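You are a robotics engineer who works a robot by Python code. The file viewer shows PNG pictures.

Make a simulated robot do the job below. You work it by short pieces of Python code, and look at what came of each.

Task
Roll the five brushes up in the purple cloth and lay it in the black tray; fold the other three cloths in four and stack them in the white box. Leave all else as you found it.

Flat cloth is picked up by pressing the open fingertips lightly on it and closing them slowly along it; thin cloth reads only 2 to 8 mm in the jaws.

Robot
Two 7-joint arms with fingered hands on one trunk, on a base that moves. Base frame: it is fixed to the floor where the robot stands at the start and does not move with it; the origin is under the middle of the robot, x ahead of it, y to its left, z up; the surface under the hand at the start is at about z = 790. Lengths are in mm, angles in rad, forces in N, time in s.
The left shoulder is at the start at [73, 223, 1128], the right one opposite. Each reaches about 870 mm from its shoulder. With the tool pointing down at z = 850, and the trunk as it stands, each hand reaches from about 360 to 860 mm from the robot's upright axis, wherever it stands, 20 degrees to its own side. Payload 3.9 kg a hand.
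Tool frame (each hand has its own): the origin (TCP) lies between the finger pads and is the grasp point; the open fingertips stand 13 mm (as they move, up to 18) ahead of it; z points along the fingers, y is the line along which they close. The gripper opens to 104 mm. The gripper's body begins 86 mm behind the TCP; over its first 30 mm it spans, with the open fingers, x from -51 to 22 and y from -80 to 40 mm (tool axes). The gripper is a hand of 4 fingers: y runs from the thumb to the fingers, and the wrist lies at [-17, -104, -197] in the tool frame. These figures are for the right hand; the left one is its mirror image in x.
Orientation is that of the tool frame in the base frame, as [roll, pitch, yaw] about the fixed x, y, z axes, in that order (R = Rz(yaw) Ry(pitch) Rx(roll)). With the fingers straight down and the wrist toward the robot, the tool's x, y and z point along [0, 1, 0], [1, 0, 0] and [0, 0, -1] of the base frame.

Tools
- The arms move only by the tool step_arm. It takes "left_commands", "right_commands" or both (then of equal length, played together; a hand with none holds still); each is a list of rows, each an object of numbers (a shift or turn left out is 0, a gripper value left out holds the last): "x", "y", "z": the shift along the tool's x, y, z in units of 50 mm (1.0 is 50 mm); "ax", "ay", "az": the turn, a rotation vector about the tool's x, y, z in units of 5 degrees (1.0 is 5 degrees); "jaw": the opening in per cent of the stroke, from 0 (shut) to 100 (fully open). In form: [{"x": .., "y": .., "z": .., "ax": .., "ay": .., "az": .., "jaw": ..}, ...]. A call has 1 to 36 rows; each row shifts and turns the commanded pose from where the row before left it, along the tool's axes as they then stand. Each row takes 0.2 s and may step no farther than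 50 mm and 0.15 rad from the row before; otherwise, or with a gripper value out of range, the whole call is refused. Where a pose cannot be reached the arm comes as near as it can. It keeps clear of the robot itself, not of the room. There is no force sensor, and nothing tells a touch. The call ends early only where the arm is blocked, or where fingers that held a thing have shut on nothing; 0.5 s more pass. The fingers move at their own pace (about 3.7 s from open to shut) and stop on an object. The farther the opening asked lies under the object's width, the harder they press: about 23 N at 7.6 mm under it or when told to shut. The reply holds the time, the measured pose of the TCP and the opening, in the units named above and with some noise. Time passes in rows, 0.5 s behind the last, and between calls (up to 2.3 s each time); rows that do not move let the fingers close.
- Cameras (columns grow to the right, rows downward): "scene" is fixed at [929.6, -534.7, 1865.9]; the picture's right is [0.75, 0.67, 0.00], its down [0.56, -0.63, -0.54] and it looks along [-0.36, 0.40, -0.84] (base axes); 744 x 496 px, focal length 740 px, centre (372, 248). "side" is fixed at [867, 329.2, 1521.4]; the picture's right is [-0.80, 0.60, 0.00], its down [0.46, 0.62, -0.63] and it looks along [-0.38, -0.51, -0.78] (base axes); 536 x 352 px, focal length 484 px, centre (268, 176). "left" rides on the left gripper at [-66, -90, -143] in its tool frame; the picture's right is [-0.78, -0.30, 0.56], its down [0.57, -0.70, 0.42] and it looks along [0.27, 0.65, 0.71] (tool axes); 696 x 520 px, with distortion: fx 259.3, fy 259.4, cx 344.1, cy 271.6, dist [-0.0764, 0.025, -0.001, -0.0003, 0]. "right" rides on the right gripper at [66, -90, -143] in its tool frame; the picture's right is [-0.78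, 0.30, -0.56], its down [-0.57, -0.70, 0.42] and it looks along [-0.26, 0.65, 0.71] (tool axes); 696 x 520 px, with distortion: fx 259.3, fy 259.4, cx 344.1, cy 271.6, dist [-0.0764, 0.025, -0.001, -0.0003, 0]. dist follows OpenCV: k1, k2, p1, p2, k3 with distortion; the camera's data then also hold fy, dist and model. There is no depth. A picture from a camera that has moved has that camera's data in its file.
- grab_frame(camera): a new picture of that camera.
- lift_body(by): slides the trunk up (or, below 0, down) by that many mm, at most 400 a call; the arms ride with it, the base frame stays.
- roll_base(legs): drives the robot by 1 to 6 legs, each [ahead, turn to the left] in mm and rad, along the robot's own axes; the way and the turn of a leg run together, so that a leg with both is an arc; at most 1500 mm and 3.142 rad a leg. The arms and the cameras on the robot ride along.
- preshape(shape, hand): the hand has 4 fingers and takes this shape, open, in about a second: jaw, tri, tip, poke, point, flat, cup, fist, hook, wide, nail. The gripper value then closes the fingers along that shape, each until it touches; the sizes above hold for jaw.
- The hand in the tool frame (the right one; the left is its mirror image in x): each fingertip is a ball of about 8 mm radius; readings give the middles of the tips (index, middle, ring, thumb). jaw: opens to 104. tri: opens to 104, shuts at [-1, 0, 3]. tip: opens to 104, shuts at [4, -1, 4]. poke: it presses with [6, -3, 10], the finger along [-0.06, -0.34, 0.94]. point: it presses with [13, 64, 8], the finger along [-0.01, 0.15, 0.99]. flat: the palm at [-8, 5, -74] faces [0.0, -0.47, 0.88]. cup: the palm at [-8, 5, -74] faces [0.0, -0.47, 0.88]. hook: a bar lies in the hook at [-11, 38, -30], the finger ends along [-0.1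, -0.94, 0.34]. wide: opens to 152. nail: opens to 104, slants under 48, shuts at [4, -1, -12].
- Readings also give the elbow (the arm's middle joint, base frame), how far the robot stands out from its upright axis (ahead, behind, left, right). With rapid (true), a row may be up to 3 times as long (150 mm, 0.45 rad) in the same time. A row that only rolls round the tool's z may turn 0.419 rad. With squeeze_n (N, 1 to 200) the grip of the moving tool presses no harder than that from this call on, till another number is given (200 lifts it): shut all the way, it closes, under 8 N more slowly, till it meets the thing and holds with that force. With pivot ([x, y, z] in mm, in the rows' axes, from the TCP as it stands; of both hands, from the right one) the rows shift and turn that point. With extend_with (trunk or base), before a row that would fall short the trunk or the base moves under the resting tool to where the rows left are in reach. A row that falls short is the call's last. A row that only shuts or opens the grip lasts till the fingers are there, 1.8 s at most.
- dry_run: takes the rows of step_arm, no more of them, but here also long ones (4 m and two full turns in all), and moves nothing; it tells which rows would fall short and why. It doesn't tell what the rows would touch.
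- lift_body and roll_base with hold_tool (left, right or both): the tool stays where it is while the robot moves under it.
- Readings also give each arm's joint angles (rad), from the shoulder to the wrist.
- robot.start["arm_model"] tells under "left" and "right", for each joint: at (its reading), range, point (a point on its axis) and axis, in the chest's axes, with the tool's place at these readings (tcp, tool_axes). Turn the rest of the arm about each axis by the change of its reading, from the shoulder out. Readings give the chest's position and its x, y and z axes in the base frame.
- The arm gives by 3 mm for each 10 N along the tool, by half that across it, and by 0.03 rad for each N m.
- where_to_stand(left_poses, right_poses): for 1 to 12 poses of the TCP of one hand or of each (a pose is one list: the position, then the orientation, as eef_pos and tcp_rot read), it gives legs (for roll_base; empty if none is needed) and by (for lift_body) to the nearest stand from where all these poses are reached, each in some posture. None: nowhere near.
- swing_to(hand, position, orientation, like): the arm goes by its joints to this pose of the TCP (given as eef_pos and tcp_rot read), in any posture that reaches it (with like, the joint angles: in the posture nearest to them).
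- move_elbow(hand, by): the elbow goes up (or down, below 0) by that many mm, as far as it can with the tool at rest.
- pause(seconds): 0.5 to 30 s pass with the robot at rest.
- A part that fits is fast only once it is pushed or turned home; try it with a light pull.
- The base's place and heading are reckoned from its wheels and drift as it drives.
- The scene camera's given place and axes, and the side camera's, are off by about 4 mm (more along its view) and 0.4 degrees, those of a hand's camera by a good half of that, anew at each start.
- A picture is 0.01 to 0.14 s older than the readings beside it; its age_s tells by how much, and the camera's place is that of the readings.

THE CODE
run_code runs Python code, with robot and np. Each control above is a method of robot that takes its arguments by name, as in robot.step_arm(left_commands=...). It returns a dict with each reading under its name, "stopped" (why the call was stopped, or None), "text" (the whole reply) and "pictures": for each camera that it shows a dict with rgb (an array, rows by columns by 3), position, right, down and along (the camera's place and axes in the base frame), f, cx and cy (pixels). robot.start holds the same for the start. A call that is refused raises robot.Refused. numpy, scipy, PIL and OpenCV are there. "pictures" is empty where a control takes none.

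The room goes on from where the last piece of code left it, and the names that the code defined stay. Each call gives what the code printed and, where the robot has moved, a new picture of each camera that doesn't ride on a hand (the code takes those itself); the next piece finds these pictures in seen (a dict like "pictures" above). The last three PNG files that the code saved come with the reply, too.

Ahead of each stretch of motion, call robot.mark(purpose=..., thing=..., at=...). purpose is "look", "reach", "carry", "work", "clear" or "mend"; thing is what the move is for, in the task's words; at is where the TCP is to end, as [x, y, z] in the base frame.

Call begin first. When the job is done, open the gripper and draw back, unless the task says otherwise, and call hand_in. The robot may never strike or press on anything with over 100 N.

Request:
begin()

```text
The code runs in /workdir/runs/start0.
t: 0.0
left_eef_pos: [433.4, 193.5, 935.3]
left_tcp_rot: [-3.14, 0.002, 1.566]
left_grip_width: 103.6
left_shape: jaw
left_fingertips: [[-11.7, 58.6, 3.1], [10.7, 60.8, 3.7], [34.9, 61.0, 0.3], [-0.3, -60.0, 1.4]]
left_joint angles: [0.126, -0.014, -0.248, 2.505, -0.166, -1.995, 0.169]
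left_elbow: [135.0, 210.0, 844.1]
right_eef_pos: [455.4, -241.9, 937.2]
right_tcp_rot: [3.133, -0.002, 1.576]
right_grip_width: 103.6
right_shape: jaw
right_fingertips: [[12.0, 59.1, 2.9], [-11.1, 60.0, 3.7], [-34.5, 59.6, 0.3], [0.7, -60.0, 0.3]]
right_joint angles: [0.113, 0.452, -0.103, 2.513, 0.326, -1.878, 0.461]
right_elbow: [134.1, -345.0, 871.1]
trunk travel left (down, up): [-581.0, 359.0]
robot x, y, heading: [-0.1, -2.2, -0.007]
stands out: [530.0, 240.0, 280.0, 410.0]
chest position: [0.1, 0.0, 1127.9]
chest axes: [[1.0, 0.0, -0.0001], [0.0, 1.0, 0.0], [0.0001, 0.0, 1.0]]
at 0 s; pictures: scene, side
```

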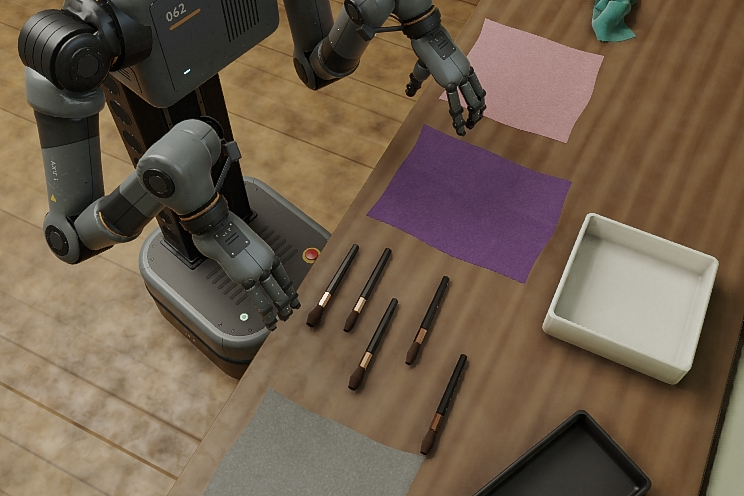

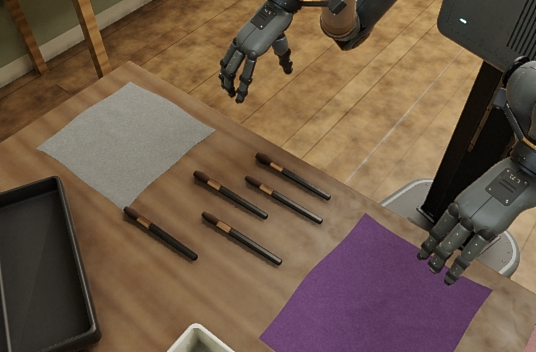

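```python
from PIL import Image
import json
print(robot.start.keys())
P={}
for c in ['scene','side','left','right']:
    r=robot.grab_frame(camera=c)
    print(r.keys())
    p=r['pictures'][c]
    P[c]=p
    print(c,{k:(v if k!='rgb' else v.shape) for k,v in p.items()})
    im=Image.fromarray(p['rgb'])
    if c=='scene': im=im.resize((im.width*2,im.height*2),Image.LANCZOS)
    im.save(f'{c}.png')
print(robot.start['arm_model'])
print([x for x in dir(robot) if not x.startswith('_')])
```

```text
dict_keys(['stopped', 'text', 't', 'left_eef_pos', 'left_tcp_rot', 'left_grip_width', 'left_shape', 'left_fingertips', 'left_joint angles', 'left_elbow', 'right_eef_pos', 'right_tcp_rot', 'right_grip_width', 'right_shape', 'right_fingertips', 'right_joint angles', 'right_elbow', 'trunk travel left (down, up)', 'robot x, y, heading', 'stands out', 'chest position', 'chest axes', 'pictures', 'arm_model'])
dict_keys(['stopped', 'text', 'taken', 'pictures'])
scene {'position': array([ 929.6, -534.7, 1865.9]), 'right': array([0.7468, 0.6651, 0.    ]), 'down': array([ 0.5597, -0.6284, -0.5401]), 'along': array([-0.3593,  0.4034, -0.8416]), 'f': 739.9, 'cx': 372.0, 'cy': 248.0, 'age_s': 0.105, 'rgb': (496, 744, 3)}
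dict_keys(['stopped', 'text', 'taken', 'pictures'])
side {'position': array([ 867. ,  329.2, 1521.4]), 'right': array([-0.8023,  0.5969,  0.    ]), 'down': array([ 0.4627,  0.622 , -0.6316]), 'along': array([-0.377 , -0.5068, -0.7753]), 'f': 483.6, 'cx': 268.0, 'cy': 176.0, 'age_s': 0.113, 'rgb': (352, 536, 3)}
dict_keys(['stopped', 'text', 'taken', 'pictures'])
left {'position': array([ 343.4,  127.3, 1078. ]), 'right': array([-0.2997, -0.7759, -0.5552]), 'down': array([-0.6994,  0.5744, -0.4253]), 'along': array([ 0.6489,  0.2608, -0.7148]), 'f': 259.3, 'cx': 344.1, 'cy': 271.6, 'fy': 259.4, 'dist': array([-0.0764,  0.025 , -0.001 , -0.0003,  0.    ]), 'model': 'radial', 'age_s': 0.04, 'rgb': (520, 696, 3)}
dict_keys(['stopped', 'text', 'taken', 'pictures'])
right {'position': array([ 362.9, -175.9, 1079.4]), 'right': array([ 0.2955, -0.775 ,  0.5586]), 'down': array([-0.6943, -0.5759, -0.4317]), 'along': array([ 0.6563, -0.2602, -0.7082]), 'f': 259.3, 'cx': 344.1, 'cy': 271.6, 'fy': 259.4, 'dist': array([-0.0764,  0.025 , -0.001 , -0.0003,  0.    ]), 'model': 'radial', 'age_s': 0.037, 'rgb': (520, 696, 3)}
{'left': {'at': [0.12584, -0.01379, -0.24749, 2.50525, -0.16528, -1.99561, 0.16947], 'range': [[-1.15192, 2.96706], [-0.40143, 2.56563], [-2.56563, 2.56563], [0.03491, 2.51327], [-2.86234, 2.86234], [-2.00713, 2.00713], [-3.00197, 3.00197]], 'point': [[69.9, 153.6, 0.1], [72.4, 223.0, 0.2], [82.8, 221.7, -85.9], [135.4, 210.0, -283.3], [211.5, 186.2, -203.2], [329.0, 211.2, 4.4], [362.0, 211.0, -39.6]], 'axis': [[0.0, -0.9554, -0.2955], [0.9921, -0.0371, 0.1201], [-0.1195, 0.016, 0.9927], [-0.2807, -0.9596, -0.0183], [-0.4697, 0.154, -0.8693], [-0.1391, -0.9853, -0.0993], [-0.6008, 0.0042, 0.7994]], 'slides': [False, False, False, False, False, False, False], 'tcp':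 [433.1, 193.6, -192.3], 'tool_axes': [[0.0044, 1.0, -0.002], [1.0, -0.0044, -0.0013], [-0.0013, -0.002, -1.0]]}, 'right': {'at': [0.11292, 0.45169, -0.10297, 2.51397, 0.3255, -1.8778, 0.46164], 'range': [[-1.15192, 2.96706], [-0.40143, 2.56563], [-2.56563, 2.56563], [0.03491, 2.51327], [-2.86234, 2.86234], [-2.00713, 2.00713], [-3.00197, 3.00197]], 'point': [[69.9, -153.5, 0.1], [72.2, -223.0, 0.2], [81.9, -260.7, -77.3], [133.9, -344.9, -256.4], [213.3, -303.0, -187.6], [349.2, -259.4, 5.1], [382.6, -259.2, -38.5]], 'axis': [[0.0, -0.9553, 0.2956], [-0.9936, -0.0333, -0.1078], [0.1115, -0.4346, -0.8937], [0.0852, -0.8918, 0.4443], [0.4911, 0.4256, 0.7601], [0.358, -0.894, 0.2693], [0.6086, 0.0047, -0.7935]], 'slides': [False, False, False, False, False, False, False], 'tcp': [455.2, -241.7, -190.5], 'tool_axes': [[-0.0052, 1.0, 0.0019], [1.0, 0.0052, 0.0085], [0.0085, 0.002, -1.0]]}}
['Refused', 'start']
at 0 s; pictures: side.png, left.png, right.png
```

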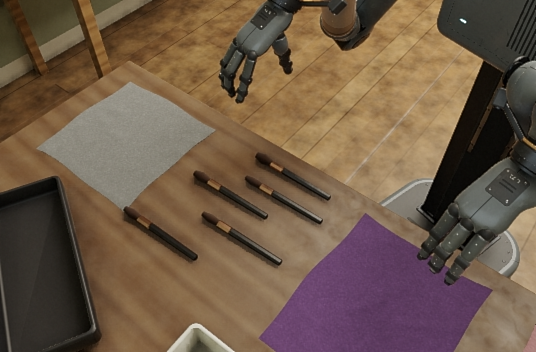

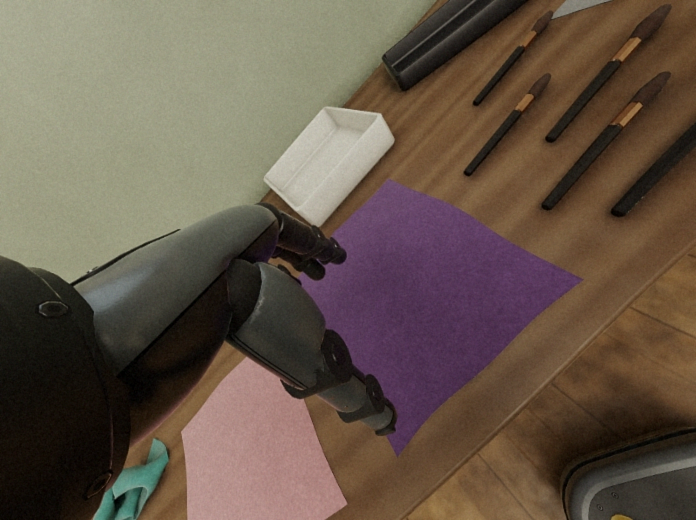

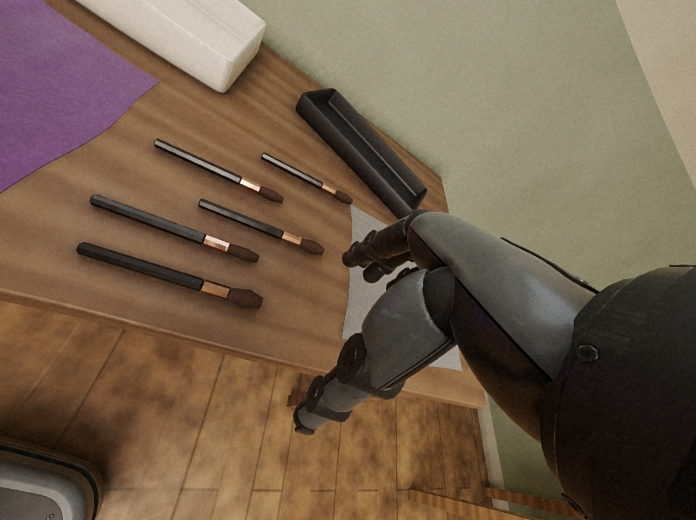

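```python
import cv2
from scipy.spatial.transform import Rotation as Rot
def proj(p,X):
    X=np.asarray(X,float); d=X-p['position']
    x=d@p['right'];y=d@p['down'];z=d@p['along']
    z=np.where(z<1,np.nan,z)
    x=x/z;y=y/z
    if 'dist' in p:
        k1,k2,p1,p2,k3=p['dist']; r2=x*x+y*y
        r2=np.where(r2>4,np.nan,r2)
        f=1+k1*r2+k2*r2*r2+k3*r2**3
        x,y=x*f+2*p1*x*y+p2*(r2+2*x*x), y*f+p1*(r2+2*y*y)+2*p2*x*y
    return np.stack([p['cx']+p['f']*x,p['cy']+p.get('fy',p['f'])*y],-1)
def ray(p,u,v):
    if 'dist' in p:
        K=np.array([[p['f'],0,p['cx']],[0,p['fy'],p['cy']],[0,0,1]])
        x,y=cv2.undistortPointsIter(np.array([[[u,v]]],float),K,np.array(p['dist']),None,None,(3,50,1e-9))[0,0]
    else: x,y=(u-p['cx'])/p['f'],(v-p['cy'])/p['f']
    d=p['right']*x+p['down']*y+p['along']; return d/np.linalg.norm(d)
def bp(p,u,v,z=790):
    d=ray(p,u,v); return p['position']+d*(z-p['position'][2])/d[2]
def tri(obs):
    A=np.zeros((3,3));b=np.zeros(3)
    for p,u,v in obs:
        d=ray(p,u,v);M=np.eye(3)-np.outer(d,d);A+=M;b+=M@p['position']
    X=np.linalg.solve(A,b)
    return X,[round(float(np.linalg.norm(np.cross(X-p['position'],ray(p,u,v)))),1) for p,u,v in obs]
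def ortho(p,xr=(350,1150),yr=(-750,800),z=790,s=1.0,grid=50,gain=1.0):
    # picture: up = +x, left = +y
    xs=np.arange(xr[1],xr[0],-1/s); ys=np.arange(yr[1],yr[0],-1/s)
    Y,X=np.meshgrid(ys,xs)
    uv=proj(p,np.stack([X,Y,np.full_like(X,z)],-1)); uv=np.nan_to_num(uv,nan=-100).astype(np.float32)
    im=cv2.remap(p['rgb'],uv[...,0]-0.5,uv[...,1]-0.5,cv2.INTER_CUBIC)
    im=np.clip(im.astype(float)*gain,0,255).astype(np.uint8)
    if grid:
        ov=im.copy()
        for x in range(int(np.ceil(xr[0]/grid)*grid),int(xr[1]),grid):
            r=int((xr[1]-x)*s); cv2.line(ov,(0,r),(im.shape[1],r),(255,255,255),1)
        for y in range(int(np.ceil(yr[0]/grid)*grid),int(yr[1]),grid):
            c=int((yr[1]-y)*s); cv2.line(ov,(c,0),(c,im.shape[0]),(255,255,255),1)
        im=cv2.addWeighted(ov,0.25,im,0.75,0)
        for x in range(int(np.ceil(xr[0]/grid)*grid),int(xr[1]),grid):
            r=int((xr[1]-x)*s); cv2.putText(im,str(x),(2,r-2),0,0.4,(255,255,0),1)
        for y in range(int(np.ceil(yr[0]/grid)*grid),int(yr[1]),grid):
            c=int((yr[1]-y)*s); cv2.putText(im,str(y),(c+1,12),0,0.4,(255,255,0),1)
    return im
def sv(n,a,k=1):
    im=Image.fromarray(a)
    if k!=1: im=im.resize((int(im.width*k),int(im.height*k)),Image.LANCZOS)
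    im.save(n+'.png')
sv('o1',ortho(P['scene'],gain=1.3)); sv('o2',ortho(P['side'],gain=1.3)); sv('o3',ortho(P['left'],gain=1.3))
```

```text
at 0 s; pictures: o1.png, o2.png, o3.png
```

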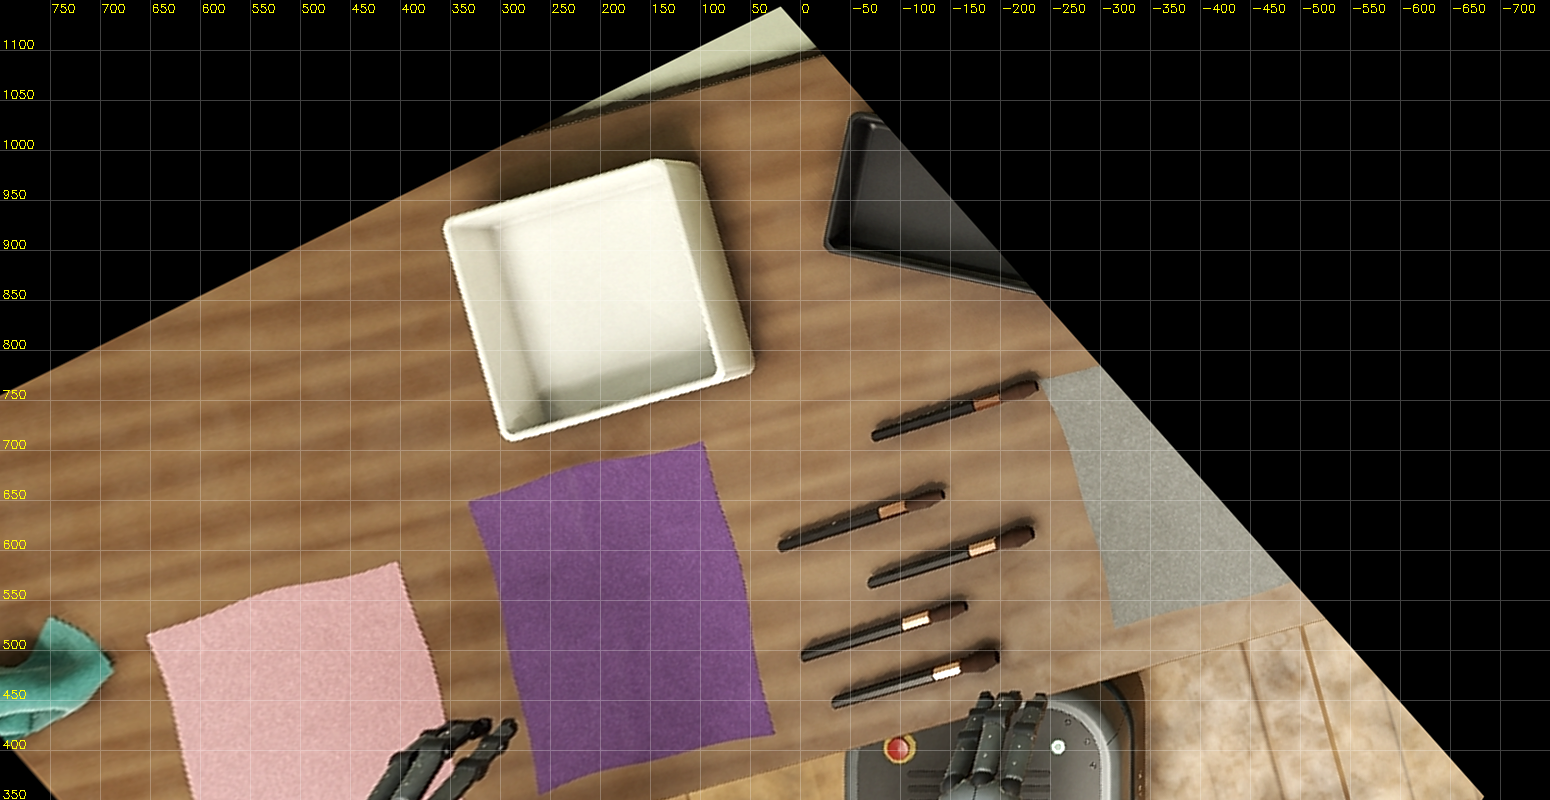

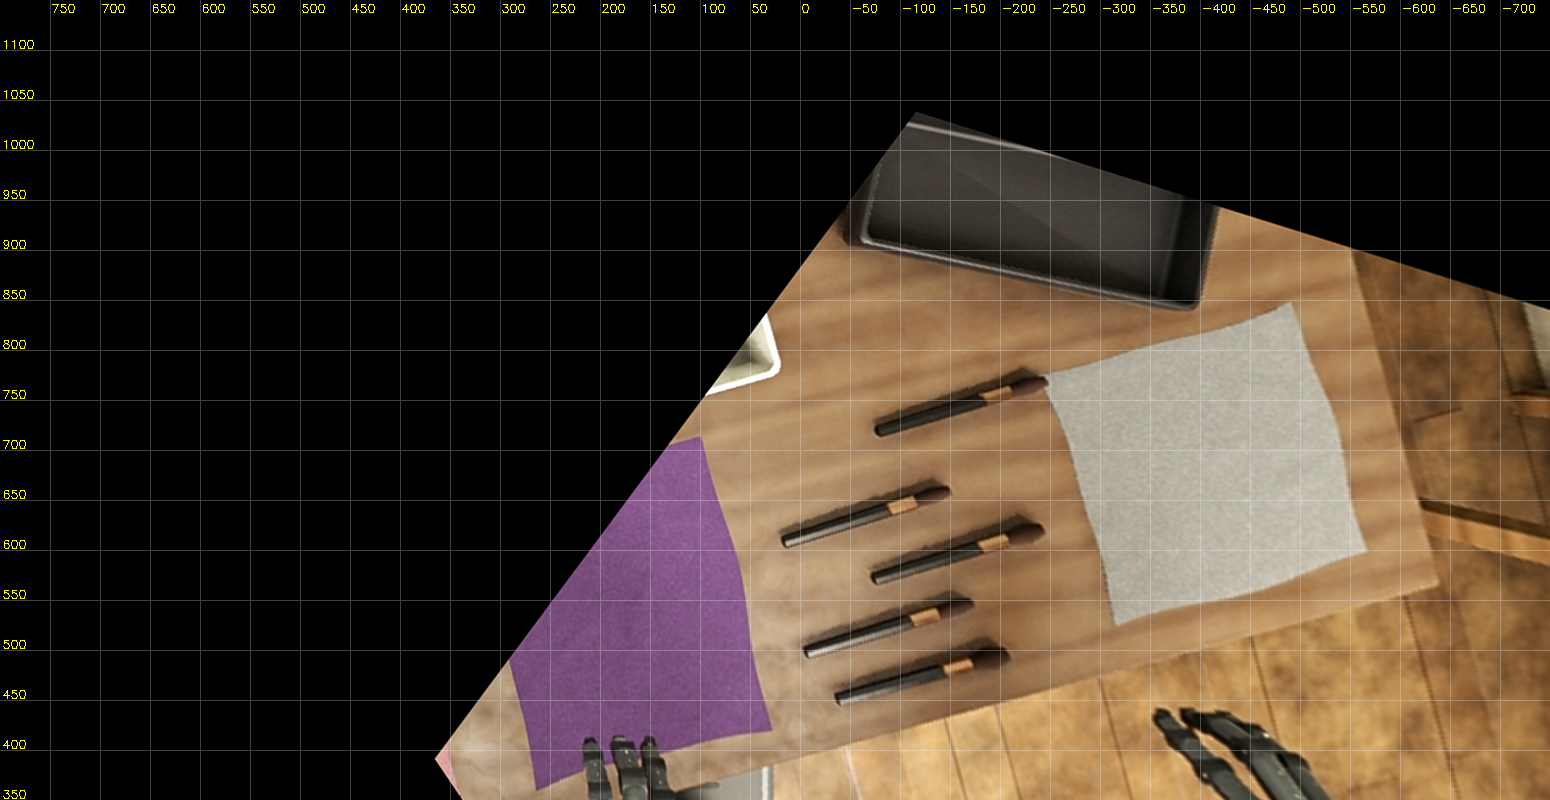

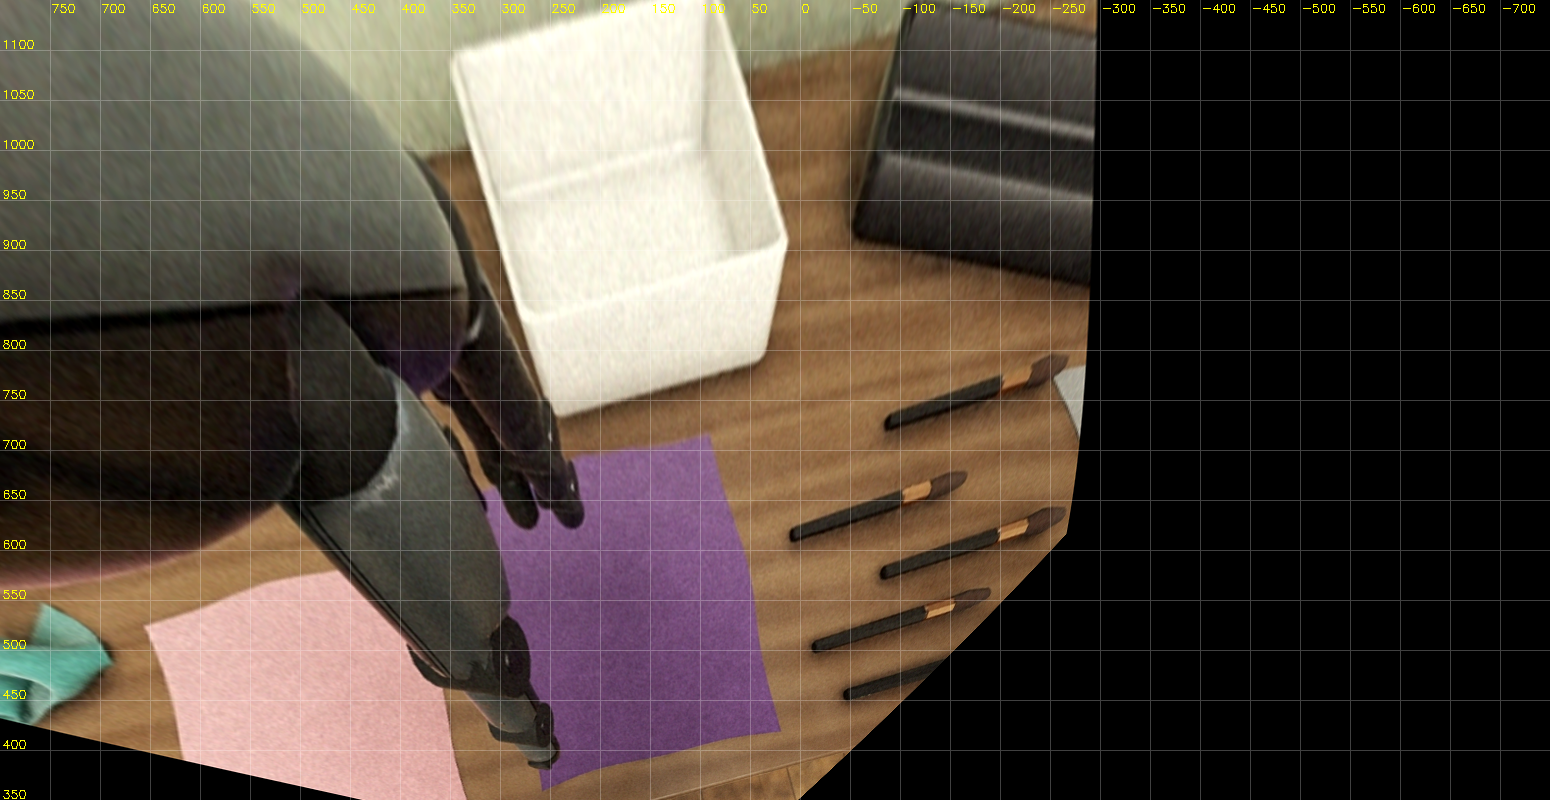

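```python
import time
def avg(c,n=6):
    ps=[robot.grab_frame(camera=c)['pictures'][c] for i in range(n)]
    p=dict(ps[-1]); p['rgb']=np.mean([q['rgb'] for q in ps],0).round().astype(np.uint8)
    p['position']=np.mean([q['position'] for q in ps],0)
    return p
t0=time.time()
P={c:avg(c) for c in ['scene','side','left','right']}
P0=dict(P)
print(time.time()-t0)
def crop(p,x0,y0,x1,y1,k=4,gain=1.0,step=20):
    a=p['rgb'][y0:y1,x0:x1]
    a=cv2.resize(a,None,fx=k,fy=k,interpolation=cv2.INTER_CUBIC)
    a=(255*np.clip(a/255.*gain,0,1)**0.8).astype(np.uint8)
    for x in range((x0//step+1)*step,x1,step):
        cv2.line(a,(int((x-x0)*k),0),(int((x-x0)*k),8),(255,255,0),1); cv2.putText(a,str(x),(int((x-x0)*k)-10,20),0,0.35,(255,255,0),1)
    for y in range((y0//step+1)*step,y1,step):
        cv2.line(a,(0,int((y-y0)*k)),(8,int((y-y0)*k)),(255,255,0),1); cv2.putText(a,str(y),(10,int((y-y0)*k)+4),0,0.35,(255,255,0),1)
    return a
sv('a',crop(P['right'],60,120,380,330,4,1.3))
sv('b',np.hstack([crop(P['scene'],570,0,670,100,6),crop(P['left'],80,420,180,520,6)]))
sv('c',crop(P['scene'],290,230,490,470,4,1.3))
```

```text
7.014429569244385
at 0 s; pictures: a.png, b.png, c.png
```

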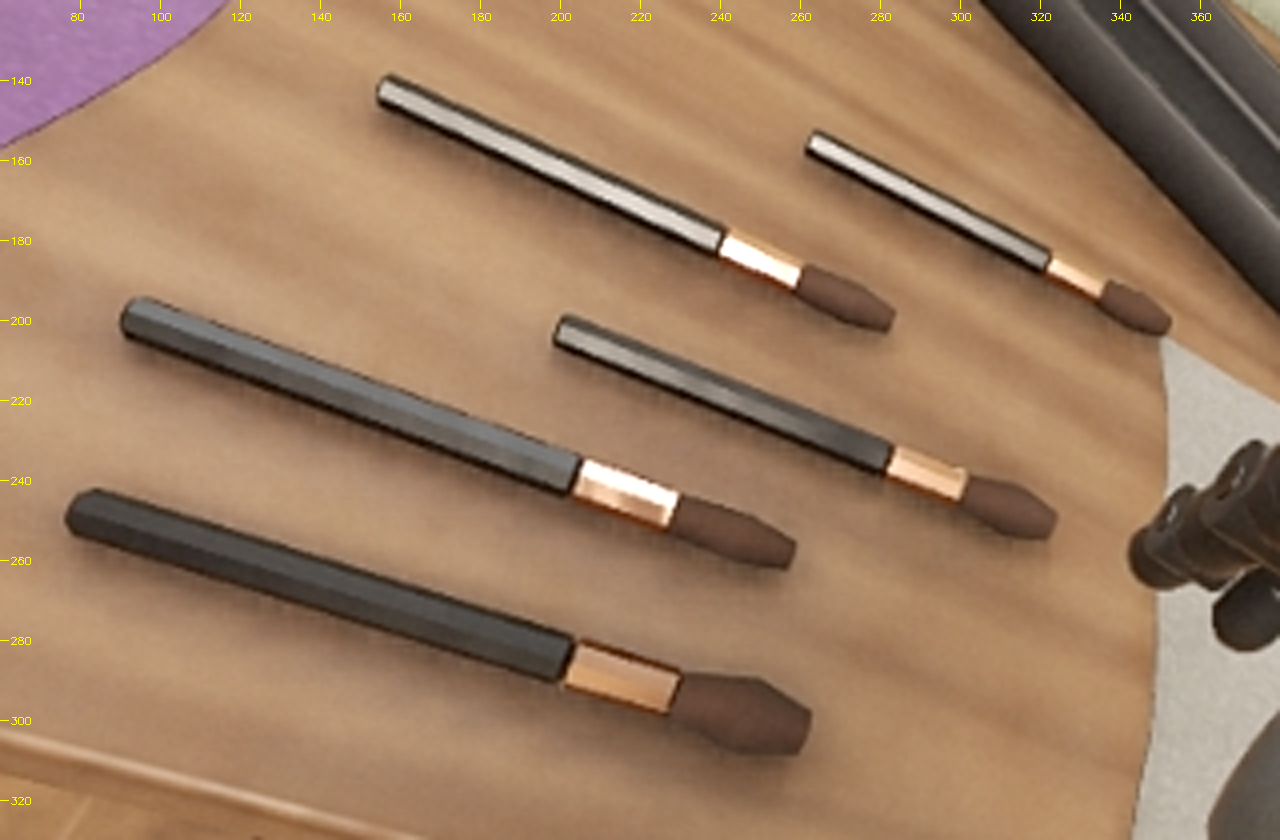

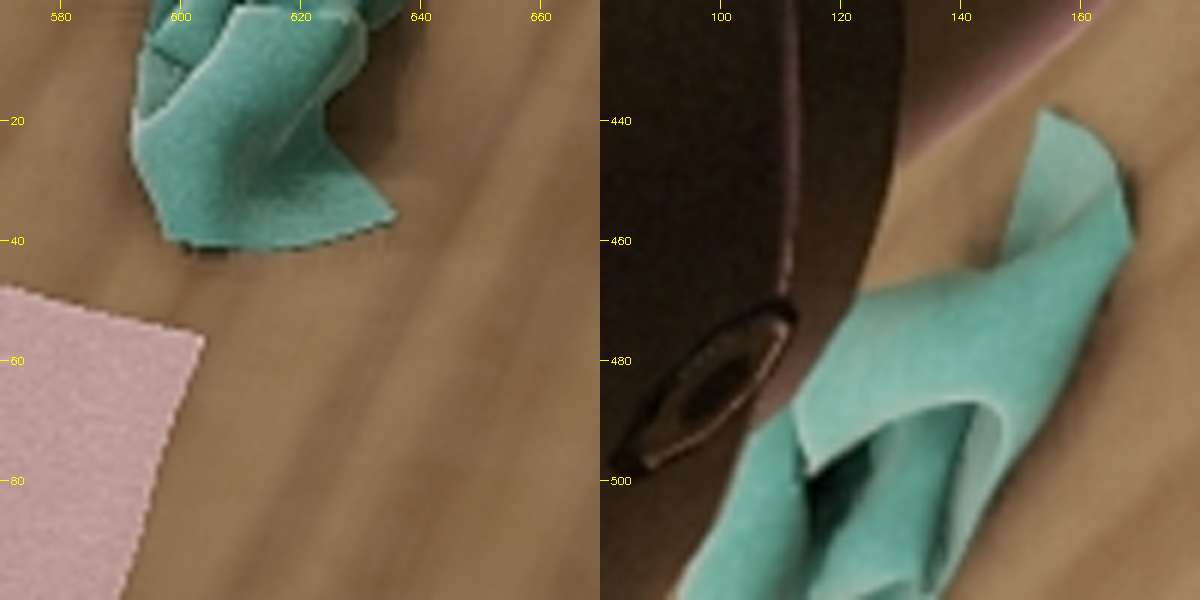

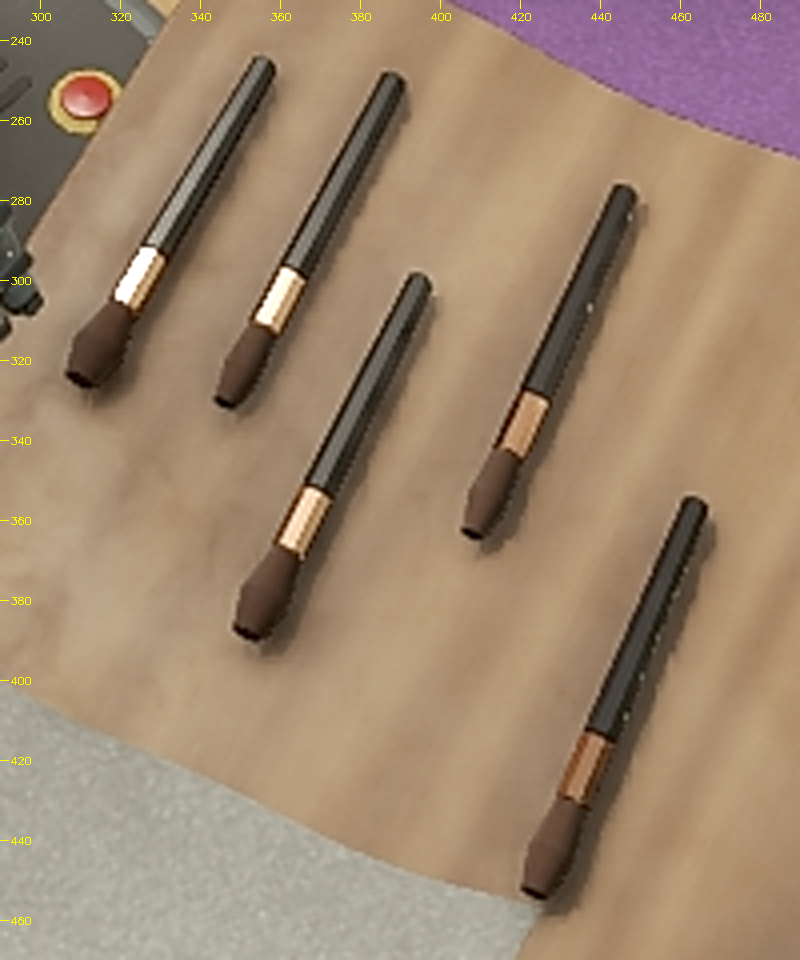

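```python
BR={'right':[[(81,248),(202,284.5),(228.8,293),(261.3,302.5)],[(93.8,199.3),(204.3,239),(228.5,247.8),(258,258.3)],[(200.8,203),(282.5,234.8),(301,241.5),(323,251)],[(156.3,142.5),(240.5,180.3),(260,188.8),(282.8,200)],[(263.5,155.8),(322,185.8),(335.5,192.5),(352,201.3)]],
'scene':[[(356,246.8),(328,293.8),(321,306.5),(310,325)],[(388.5,250.5),(363,298.8),(356.5,312),(346.3,330.5)],[(394.8,300.8),(369.3,353.8),(362.8,368),(351.8,388.5)],[(446.3,278.8),(423.8,330),(417.8,344),(408,363.5)],[(463.8,356.8),(440,414.5),(433.5,430),(423.5,453)]]}
for i in range(5):
    for j in range(4):
        X,e=tri([(P[c],*BR[c][i][j]) for c in BR]); print(i,j,X.round(1),e)
CN={'pFL':(648,332),'pFR':(712,96),'pNR':(418,25),'pNL':(358,262),'gNL':(525,-315),'gNR':(598,-566),'gFR':(847,-490),'gFL':(772,-243),'kFL':(520,654),'kFR':(588,403),'kNR':(338,335)}
rows=[];info={}
for c in P:
    row=[]
    for n,xy in CN.items():
        uv=proj(P[c],[*xy,790]); t=np.zeros((144,144,3),np.uint8)
        if np.isfinite(uv).all():
            u,v=uv.round().astype(int); H,W=P[c]['rgb'].shape[:2]
            if 12<=u<W-12 and 12<=v<H-12:
                t=cv2.resize(P[c]['rgb'][v-12:v+12,u-12:u+12],None,fx=6,fy=6,interpolation=cv2.INTER_CUBIC)
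                t=np.clip(t*1.4,0,255).astype(np.uint8); info[c,n]=(u-12,v-12)
        cv2.putText(t,c+' '+n,(2,10),0,0.35,(255,255,0),1); row.append(t)
    rows.append(np.hstack(row))
sv('a',np.vstack(rows))
```

```text
0 0 [452.2 -39.1 800. ] [1.1, 1.1]
0 1 [ 482.3 -139.3  804.8] [1.4, 1.4]
0 2 [ 490.3 -165.1  805.7] [0.5, 0.5]
0 3 [ 501.  -200.3  806.4] [1.4, 1.4]
1 0 [498.5  -7.5 799.8] [1.1, 1.1]
1 1 [ 530.4 -107.6  802.7] [0.9, 0.9]
1 2 [ 538.9 -133.2  803. ] [0.5, 0.5]
1 3 [ 549.6 -168.   803.8] [1.3, 1.3]
2 0 [570.7 -74.2 800.1] [1.4, 1.4]
2 1 [ 604.  -174.3  804.3] [0.9, 0.9]
2 2 [ 612.9 -199.7  806.1] [0.6, 0.6]
2 3 [ 623.2 -234.7  806.2] [1.5, 1.5]
3 0 [607.   15.3 799.7] [1.9, 1.9]
3 1 [640.6 -84.5 802.5] [1.4, 1.4]
3 2 [ 649.5 -110.6  803.8] [1.1, 1.1]
3 3 [ 659.6 -145.3  803.9] [2.0, 2.0]
4 0 [716.5 -77.9 801.4] [1.8, 1.8]
4 1 [ 748.4 -177.7  805.2] [1.1, 1.1]
4 2 [ 756.4 -203.2  806.9] [1.0, 1.0]
4 3 [ 767.5 -238.2  807. ] [2.1, 2.1]
at 0 s; pictures: a.png
```

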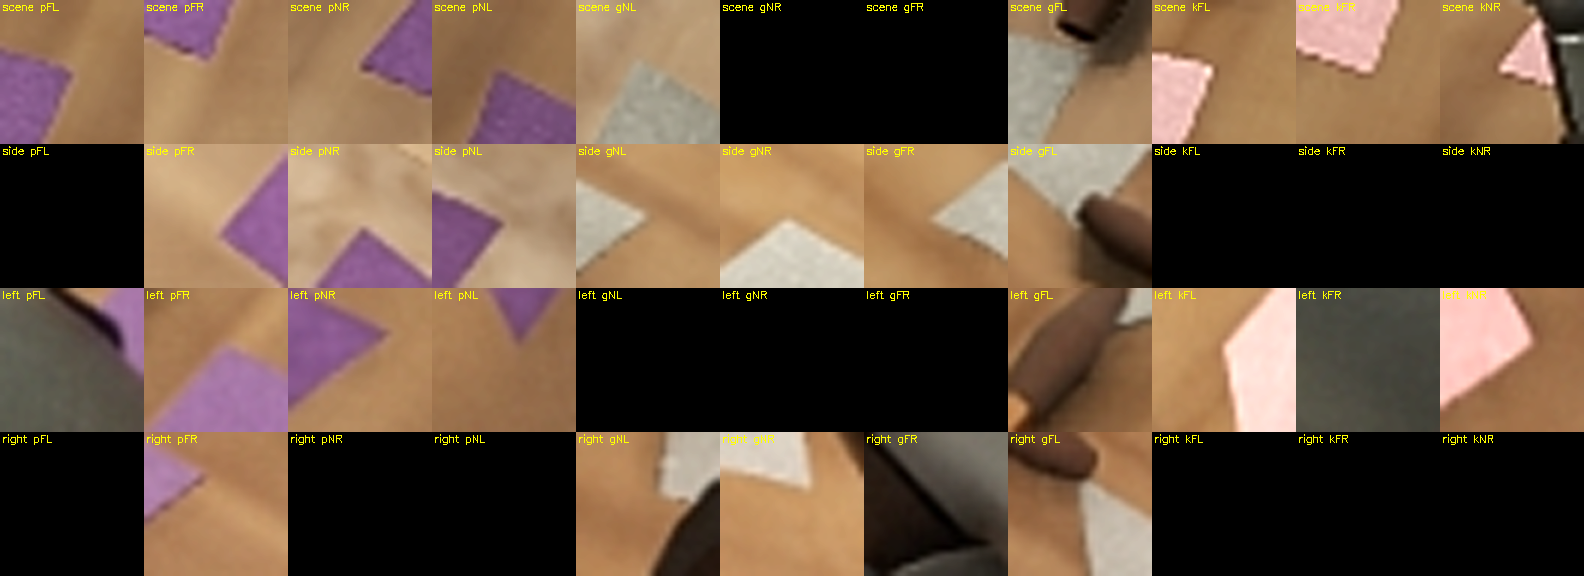

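```python
from scipy.optimize import least_squares
names=list(CN); cams=list(P)
T={('scene','pFL'):(73,74),('scene','pFR'):(212,63),('scene','pNR'):(360,69),('scene','pNL'):(497,70),('scene','gNL'):(638,61),('scene','kFL'):(1215,66),('scene','kFR'):(1372,75),('scene','kNR'):(1499,69),
('side','pFR'):(218,235),('side','pNR'):(362,228),('side','pNL'):(504,223),('side','gNL'):(648,216),('side','gNR'):(788,218),('side','gFR'):(930,218),
('left','pFR'):(226,344),('left','pNR'):(389,333),('left','pNL'):(518,347),('left','kFL'):(1222,346),('left','kNR'):(1534,342),
('right','pFR'):(207,478),('right','gNL'):(659,494),('right','gNR'):(812,490)}
obs=[]
for (c,n),(x,y) in T.items():
    o=info[c,n]; obs.append((c,n,o[0]+(x-144*names.index(n))/6,o[1]+(y-144*cams.index(c))/6))
for c in BR:
    for i in range(5):
        for j in (1,2): obs.append((c,f'b{i}{j}',*BR[c][i][j]))
pn=sorted({o[1] for o in obs})
def adj(p,d):
    q=dict(p); R=Rot.from_rotvec(d[3:6]).as_matrix(); q['position']=p['position']+d[:3]
    for k in('right','down','along'): q[k]=R@p[k]
    return q
x0=np.concatenate([np.zeros(24),[793]]+[bp(P[[o for o in obs if o[1]==n][0][0]],*[o for o in obs if o[1]==n][0][2:])[:2] for n in pn])
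hh={'b0':(9.0,9.6),'b1':(7.2,7.4),'b2':(8.5,9),'b3':(7.2,7.4),'b4':(8,8.4)}
def res(x):
    Q={c:adj(P[c],x[6*i:6*i+6]) for i,c in enumerate(cams)}; r=[]
    for c,n,u,v in obs:
        k=pn.index(n); z=x[24]+(hh[n[:2]][int(n[2])-1] if n[0]=='b' else 1.5)
        r+=list((proj(Q[c],[*x[25+2*k:27+2*k],z])-[u,v])/0.5)
    for i,c in enumerate(cams):
        s=(3,0.005) if i<2 else (2.5,0.004)
        r+=list(x[6*i:6*i+3]/s[0])+list(x[6*i+3:6*i+6]/s[1])
    return np.array(r)
S=least_squares(res,x0,x_scale='jac'); x=S.x
print('table z',x[24],np.sqrt(np.linalg.inv(S.jac.T@S.jac)[24,24]),S.cost)
DC={c:x[6*i:6*i+6] for i,c in enumerate(cams)}
for c in DC: print(c,DC[c][:3].round(1),np.degrees(DC[c][3:]).round(2))
Q={c:adj(P[c],DC[c]) for c in cams}
for k,n in enumerate(pn): print(n,x[25+2*k:27+2*k].round(1))
# table edge
e=[bp(Q['side'],130,61,x[24]),bp(Q['scene'],168,496,x[24]),bp(Q['scene'],477,5,x[24])]
print(np.round(e,1), np.degrees(np.arctan2(-(e[2]-e[0])[0],(e[2]-e[0])[1])))
sv('a',crop(P['scene'],460,190,744,496,3.5,1.3)); sv('b',crop(P['left'],250,0,540,240,4,1.2)); sv('c',np.hstack([crop(P['side'],0,160,260,352,3,1.6),crop(P['right'],190,40,450,232,3,1.6)]))
```

```text
table z 793.8158457337911 2.2355394695069637 14.665225198102931
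scene [ 0.6 -0.7  1.4] [ 0.05 -0.02 -0.06]
side [-2.  -3.8 -1.2] [-0.    0.19  0.11]
left [0.7 3.4 0.6] [-0.   -0.01  0.3 ]
right [ 0.2 -0.2 -0.8] [ 0.18  0.2  -0.18]
b01 [ 482.4 -137.8]
b02 [ 490.3 -164.1]
b11 [ 530.5 -106.4]
b12 [ 539.  -132.3]
b21 [ 604.1 -173.5]
b22 [ 613.2 -198.9]
b31 [641.  -83.5]
b32 [ 650.2 -109.6]
b41 [ 749.1 -177. ]
b42 [ 757.2 -202.3]
gFR [ 845.9 -487.6]
gNL [ 524.2 -314.2]
gNR [ 597.7 -564.1]
kFL [519.6 652.3]
kFR [592.7 401.1]
kNR [339.1 330.2]
pFL [651.9 329.7]
pFR [711.7  96.9]
pNL [358.8 259.8]
pNR [419.3  24.8]
[[ 564.  -635.4  793.8]
 [ 534.3 -524.1  793.8]
 [ 224.9  605.3  793.8]] 15.289830494042695
at 0 s; pictures: a.png, b.png, c.png
```

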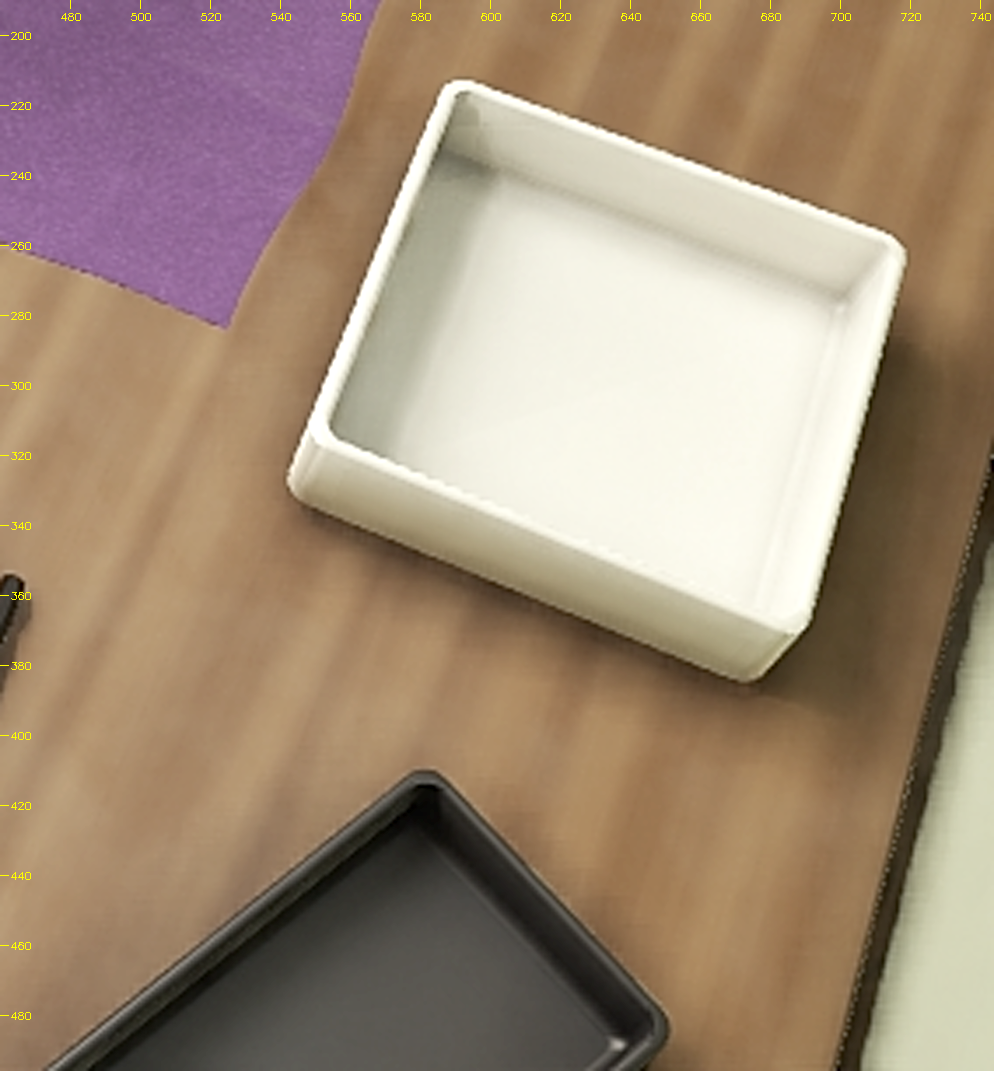

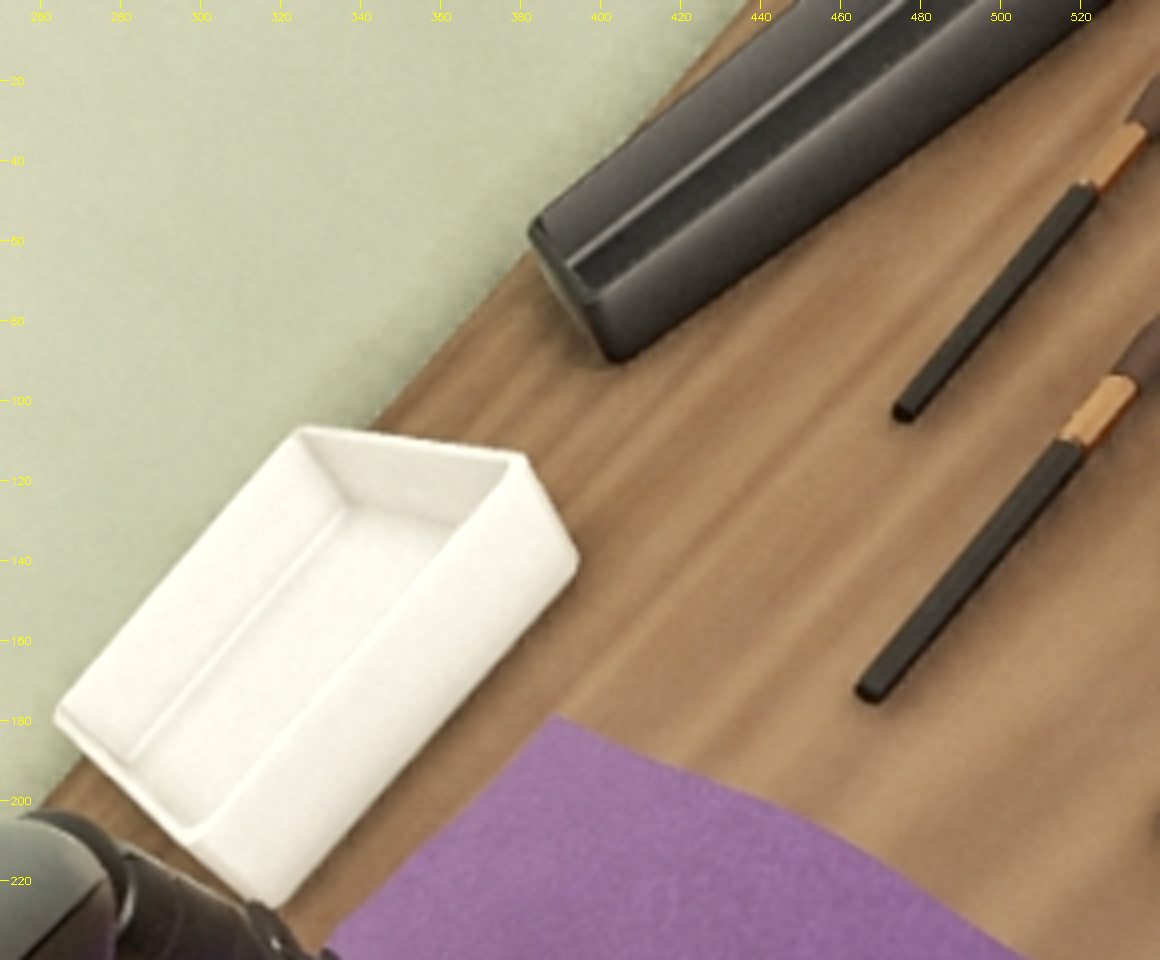

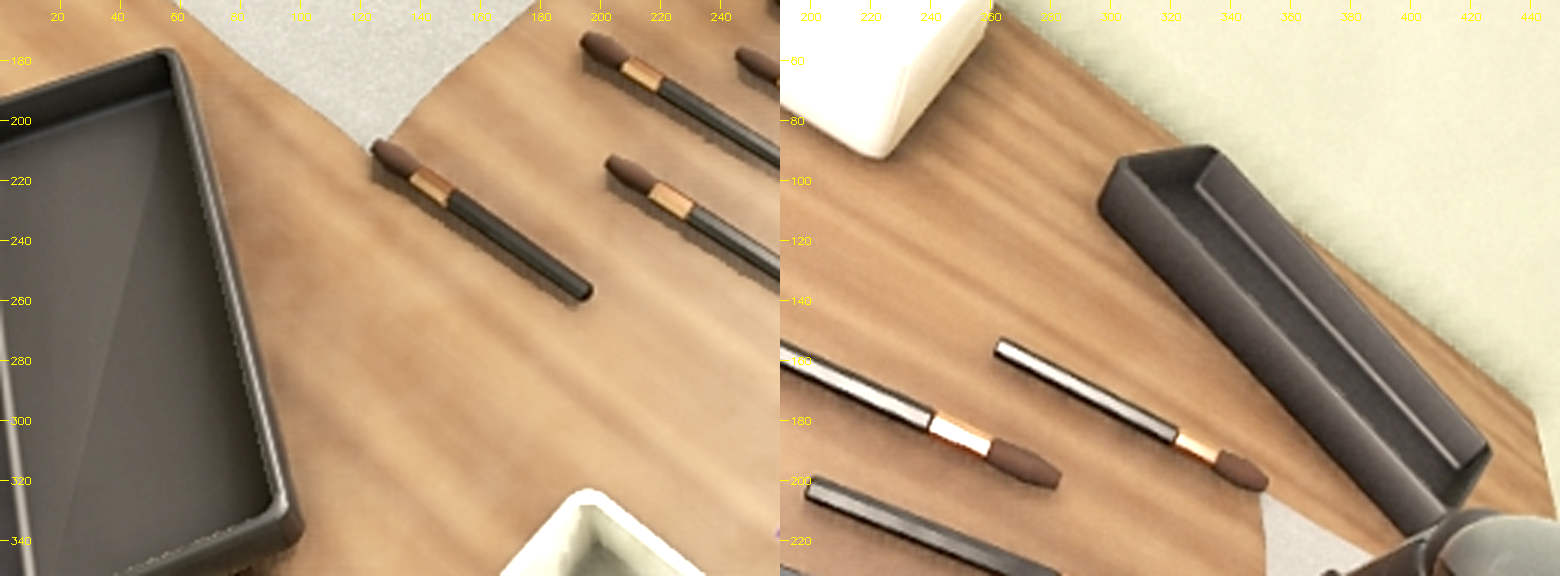

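```python
TH=np.radians(15.3); RT=Rot.from_euler('z',TH).as_matrix()
def W(p): return RT@np.asarray(p,float)      # table -> base
def Tt(p): return RT.T@np.asarray(p,float)   # base -> table
def tcam(p):
    q=dict(p)
    for k in('position','right','down','along'): q[k]=RT.T@p[k]
    return q
ZT=793.8
Q={c:tcam(adj(P[c],DC[c])) for c in cams}; Q0=dict(Q)
for n,o in {'boxNR':[('scene',551,314),('left',379,113.5),('side',196,325)],'boxFR':[('scene',687,368),('left',325,107)],'boxFL':[('scene',716,260),('left',264.5,179.5)],'boxNL':[('scene',590,214),('left',297,210)],
 'trayNL':[('scene',581,411.5),('side',93,329),('right',302,93)],'trayFL':[('scene',649,484),('right',333,89),('left',383,56)],'trayNR':[('side',56,177),('right',415,210)]}.items():
    X,e=tri([(Q[c],u,v) for c,u,v in o]); print(n,X.round(1),e)
print('trayFR',bp(Q['right'],426,190,830))
pts={n:Tt([*x[25+2*k:27+2*k],ZT]) for k,n in enumerate(pn)}
for n in pts: print(n,pts[n].round(1))
BRS=[]
for i in range(5):
    b=[tri([(Q[c],*BR[c][i][j]) for c in BR])[0] for j in range(4)]; BRS.append(b); print(i,np.round(b,1).tolist(), np.degrees(np.arctan2((b[3]-b[0])[0],-(b[3]-b[0])[1])).round(1))
print('edge',[Tt(q).round(1) for q in e] if 0 else Tt([564,-635.4,0]),Tt([224.9,605.3,0]))
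print(robot.start['text'])
```

```text
boxNR [ 769.3 -162.6  855.3] [1.9, 1.7, 1.8]
boxFR [ 977.4 -160.5  854. ] [0.3, 0.3]
boxFL [976.1  51.5 849.9] [0.5, 0.5]
boxNL [766.2  47.9 852.8] [1.4, 1.4]
trayNL [ 861.1 -280.9  833. ] [3.2, 1.5, 4.1]
trayFL [ 977.1 -338.9  831.9] [3.4, 3.9, 1.1]
trayNR [ 719.3 -564.1  835.3] [2.0, 2.0]
trayFR [ 837.20231318 -624.28012625  830.        ]
b01 [ 428.9 -260.2  793.8]
b02 [ 429.6 -287.6  793.8]
b11 [ 483.7 -242.6  793.8]
b12 [ 485.  -269.8  793.8]
b21 [ 536.9 -326.7  793.8]
b22 [ 539.  -353.7  793.8]
b31 [ 596.3 -249.7  793.8]
b32 [ 598.2 -277.2  793.8]
b41 [ 675.9 -368.3  793.8]
b42 [ 677.  -395.   793.8]
gFR [ 687.3 -693.6  793.8]
gNL [ 422.7 -441.4  793.8]
gNR [ 427.7 -701.9  793.8]
kFL [673.3 492.1 793.8]
kFR [677.5 230.5 793.8]
kNR [414.2 229.1 793.8]
pFL [715.8 146.  793.8]
pFR [712.1 -94.3 793.8]
pNL [414.6 155.9 793.8]
pNR [411.  -86.7 793.8]
0 [[426.5, -155.4, 798.2], [428.7, -260.4, 803.1], [429.5, -287.5, 804.0], [430.4, -324.4, 804.7]] 1.3
1 [[479.7, -137.2, 797.9], [483.7, -242.6, 800.9], [485.1, -269.7, 801.2], [486.1, -306.1, 801.9]] 2.2
2 [[531.6, -221.1, 798.3], [536.9, -326.7, 802.3], [538.7, -353.6, 804.0], [539.3, -390.2, 804.0]] 2.6
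3 [[590.7, -144.2, 797.9], [596.4, -249.7, 800.5], [598.0, -277.3, 801.8], [598.4, -313.5, 801.7]] 2.6
4 [[671.6, -263.5, 799.3], [675.6, -368.4, 802.7], [676.5, -395.2, 804.3], [677.9, -431.9, 804.2]] 2.2
edge [ 376.34544806 -761.70418387    0.        ] [376.65132056 524.50155646   0.        ]
t: 0.0
left_eef_pos: [433.4, 193.5, 935.3]
left_tcp_rot: [-3.14, 0.002, 1.566]
left_grip_width: 103.6
left_shape: jaw
left_fingertips: [[-11.7, 58.6, 3.1], [10.7, 60.8, 3.7], [34.9, 61.0, 0.3], [-0.3, -60.0, 1.4]]
left_joint angles: [0.126, -0.014, -0.248, 2.505, -0.166, -1.995, 0.169]
left_elbow: [135.0, 210.0, 844.1]
right_eef_pos: [455.4, -241.9, 937.2]
right_tcp_rot: [3.133, -0.002, 1.576]
right_grip_width: 103.6
right_shape: jaw
right_fingertips: [[12.0, 59.1, 2.9], [-11.1, 60.0, 3.7], [-34.5, 59.6, 0.3], [0.7, -60.0, 0.3]]
right_joint angles: [0.113, 0.452, -0.103, 2.513, 0.326, -1.878, 0.461]
right_elbow: [134.1, -345.0, 871.1]
trunk travel left (down, up): [-581.0, 359.0]
robot x, y, heading: [-0.1, -2.2, -0.007]
stands out: [530.0, 240.0, 280.0, 410.0]
chest position: [0.1, 0.0, 1127.9]
chest axes: [[1.0, 0.0, -0.0001], [0.0, 1.0, 0.0], [0.0001, 0.0, 1.0]]
at 0 s; pictures: none, as the robot has not moved
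```

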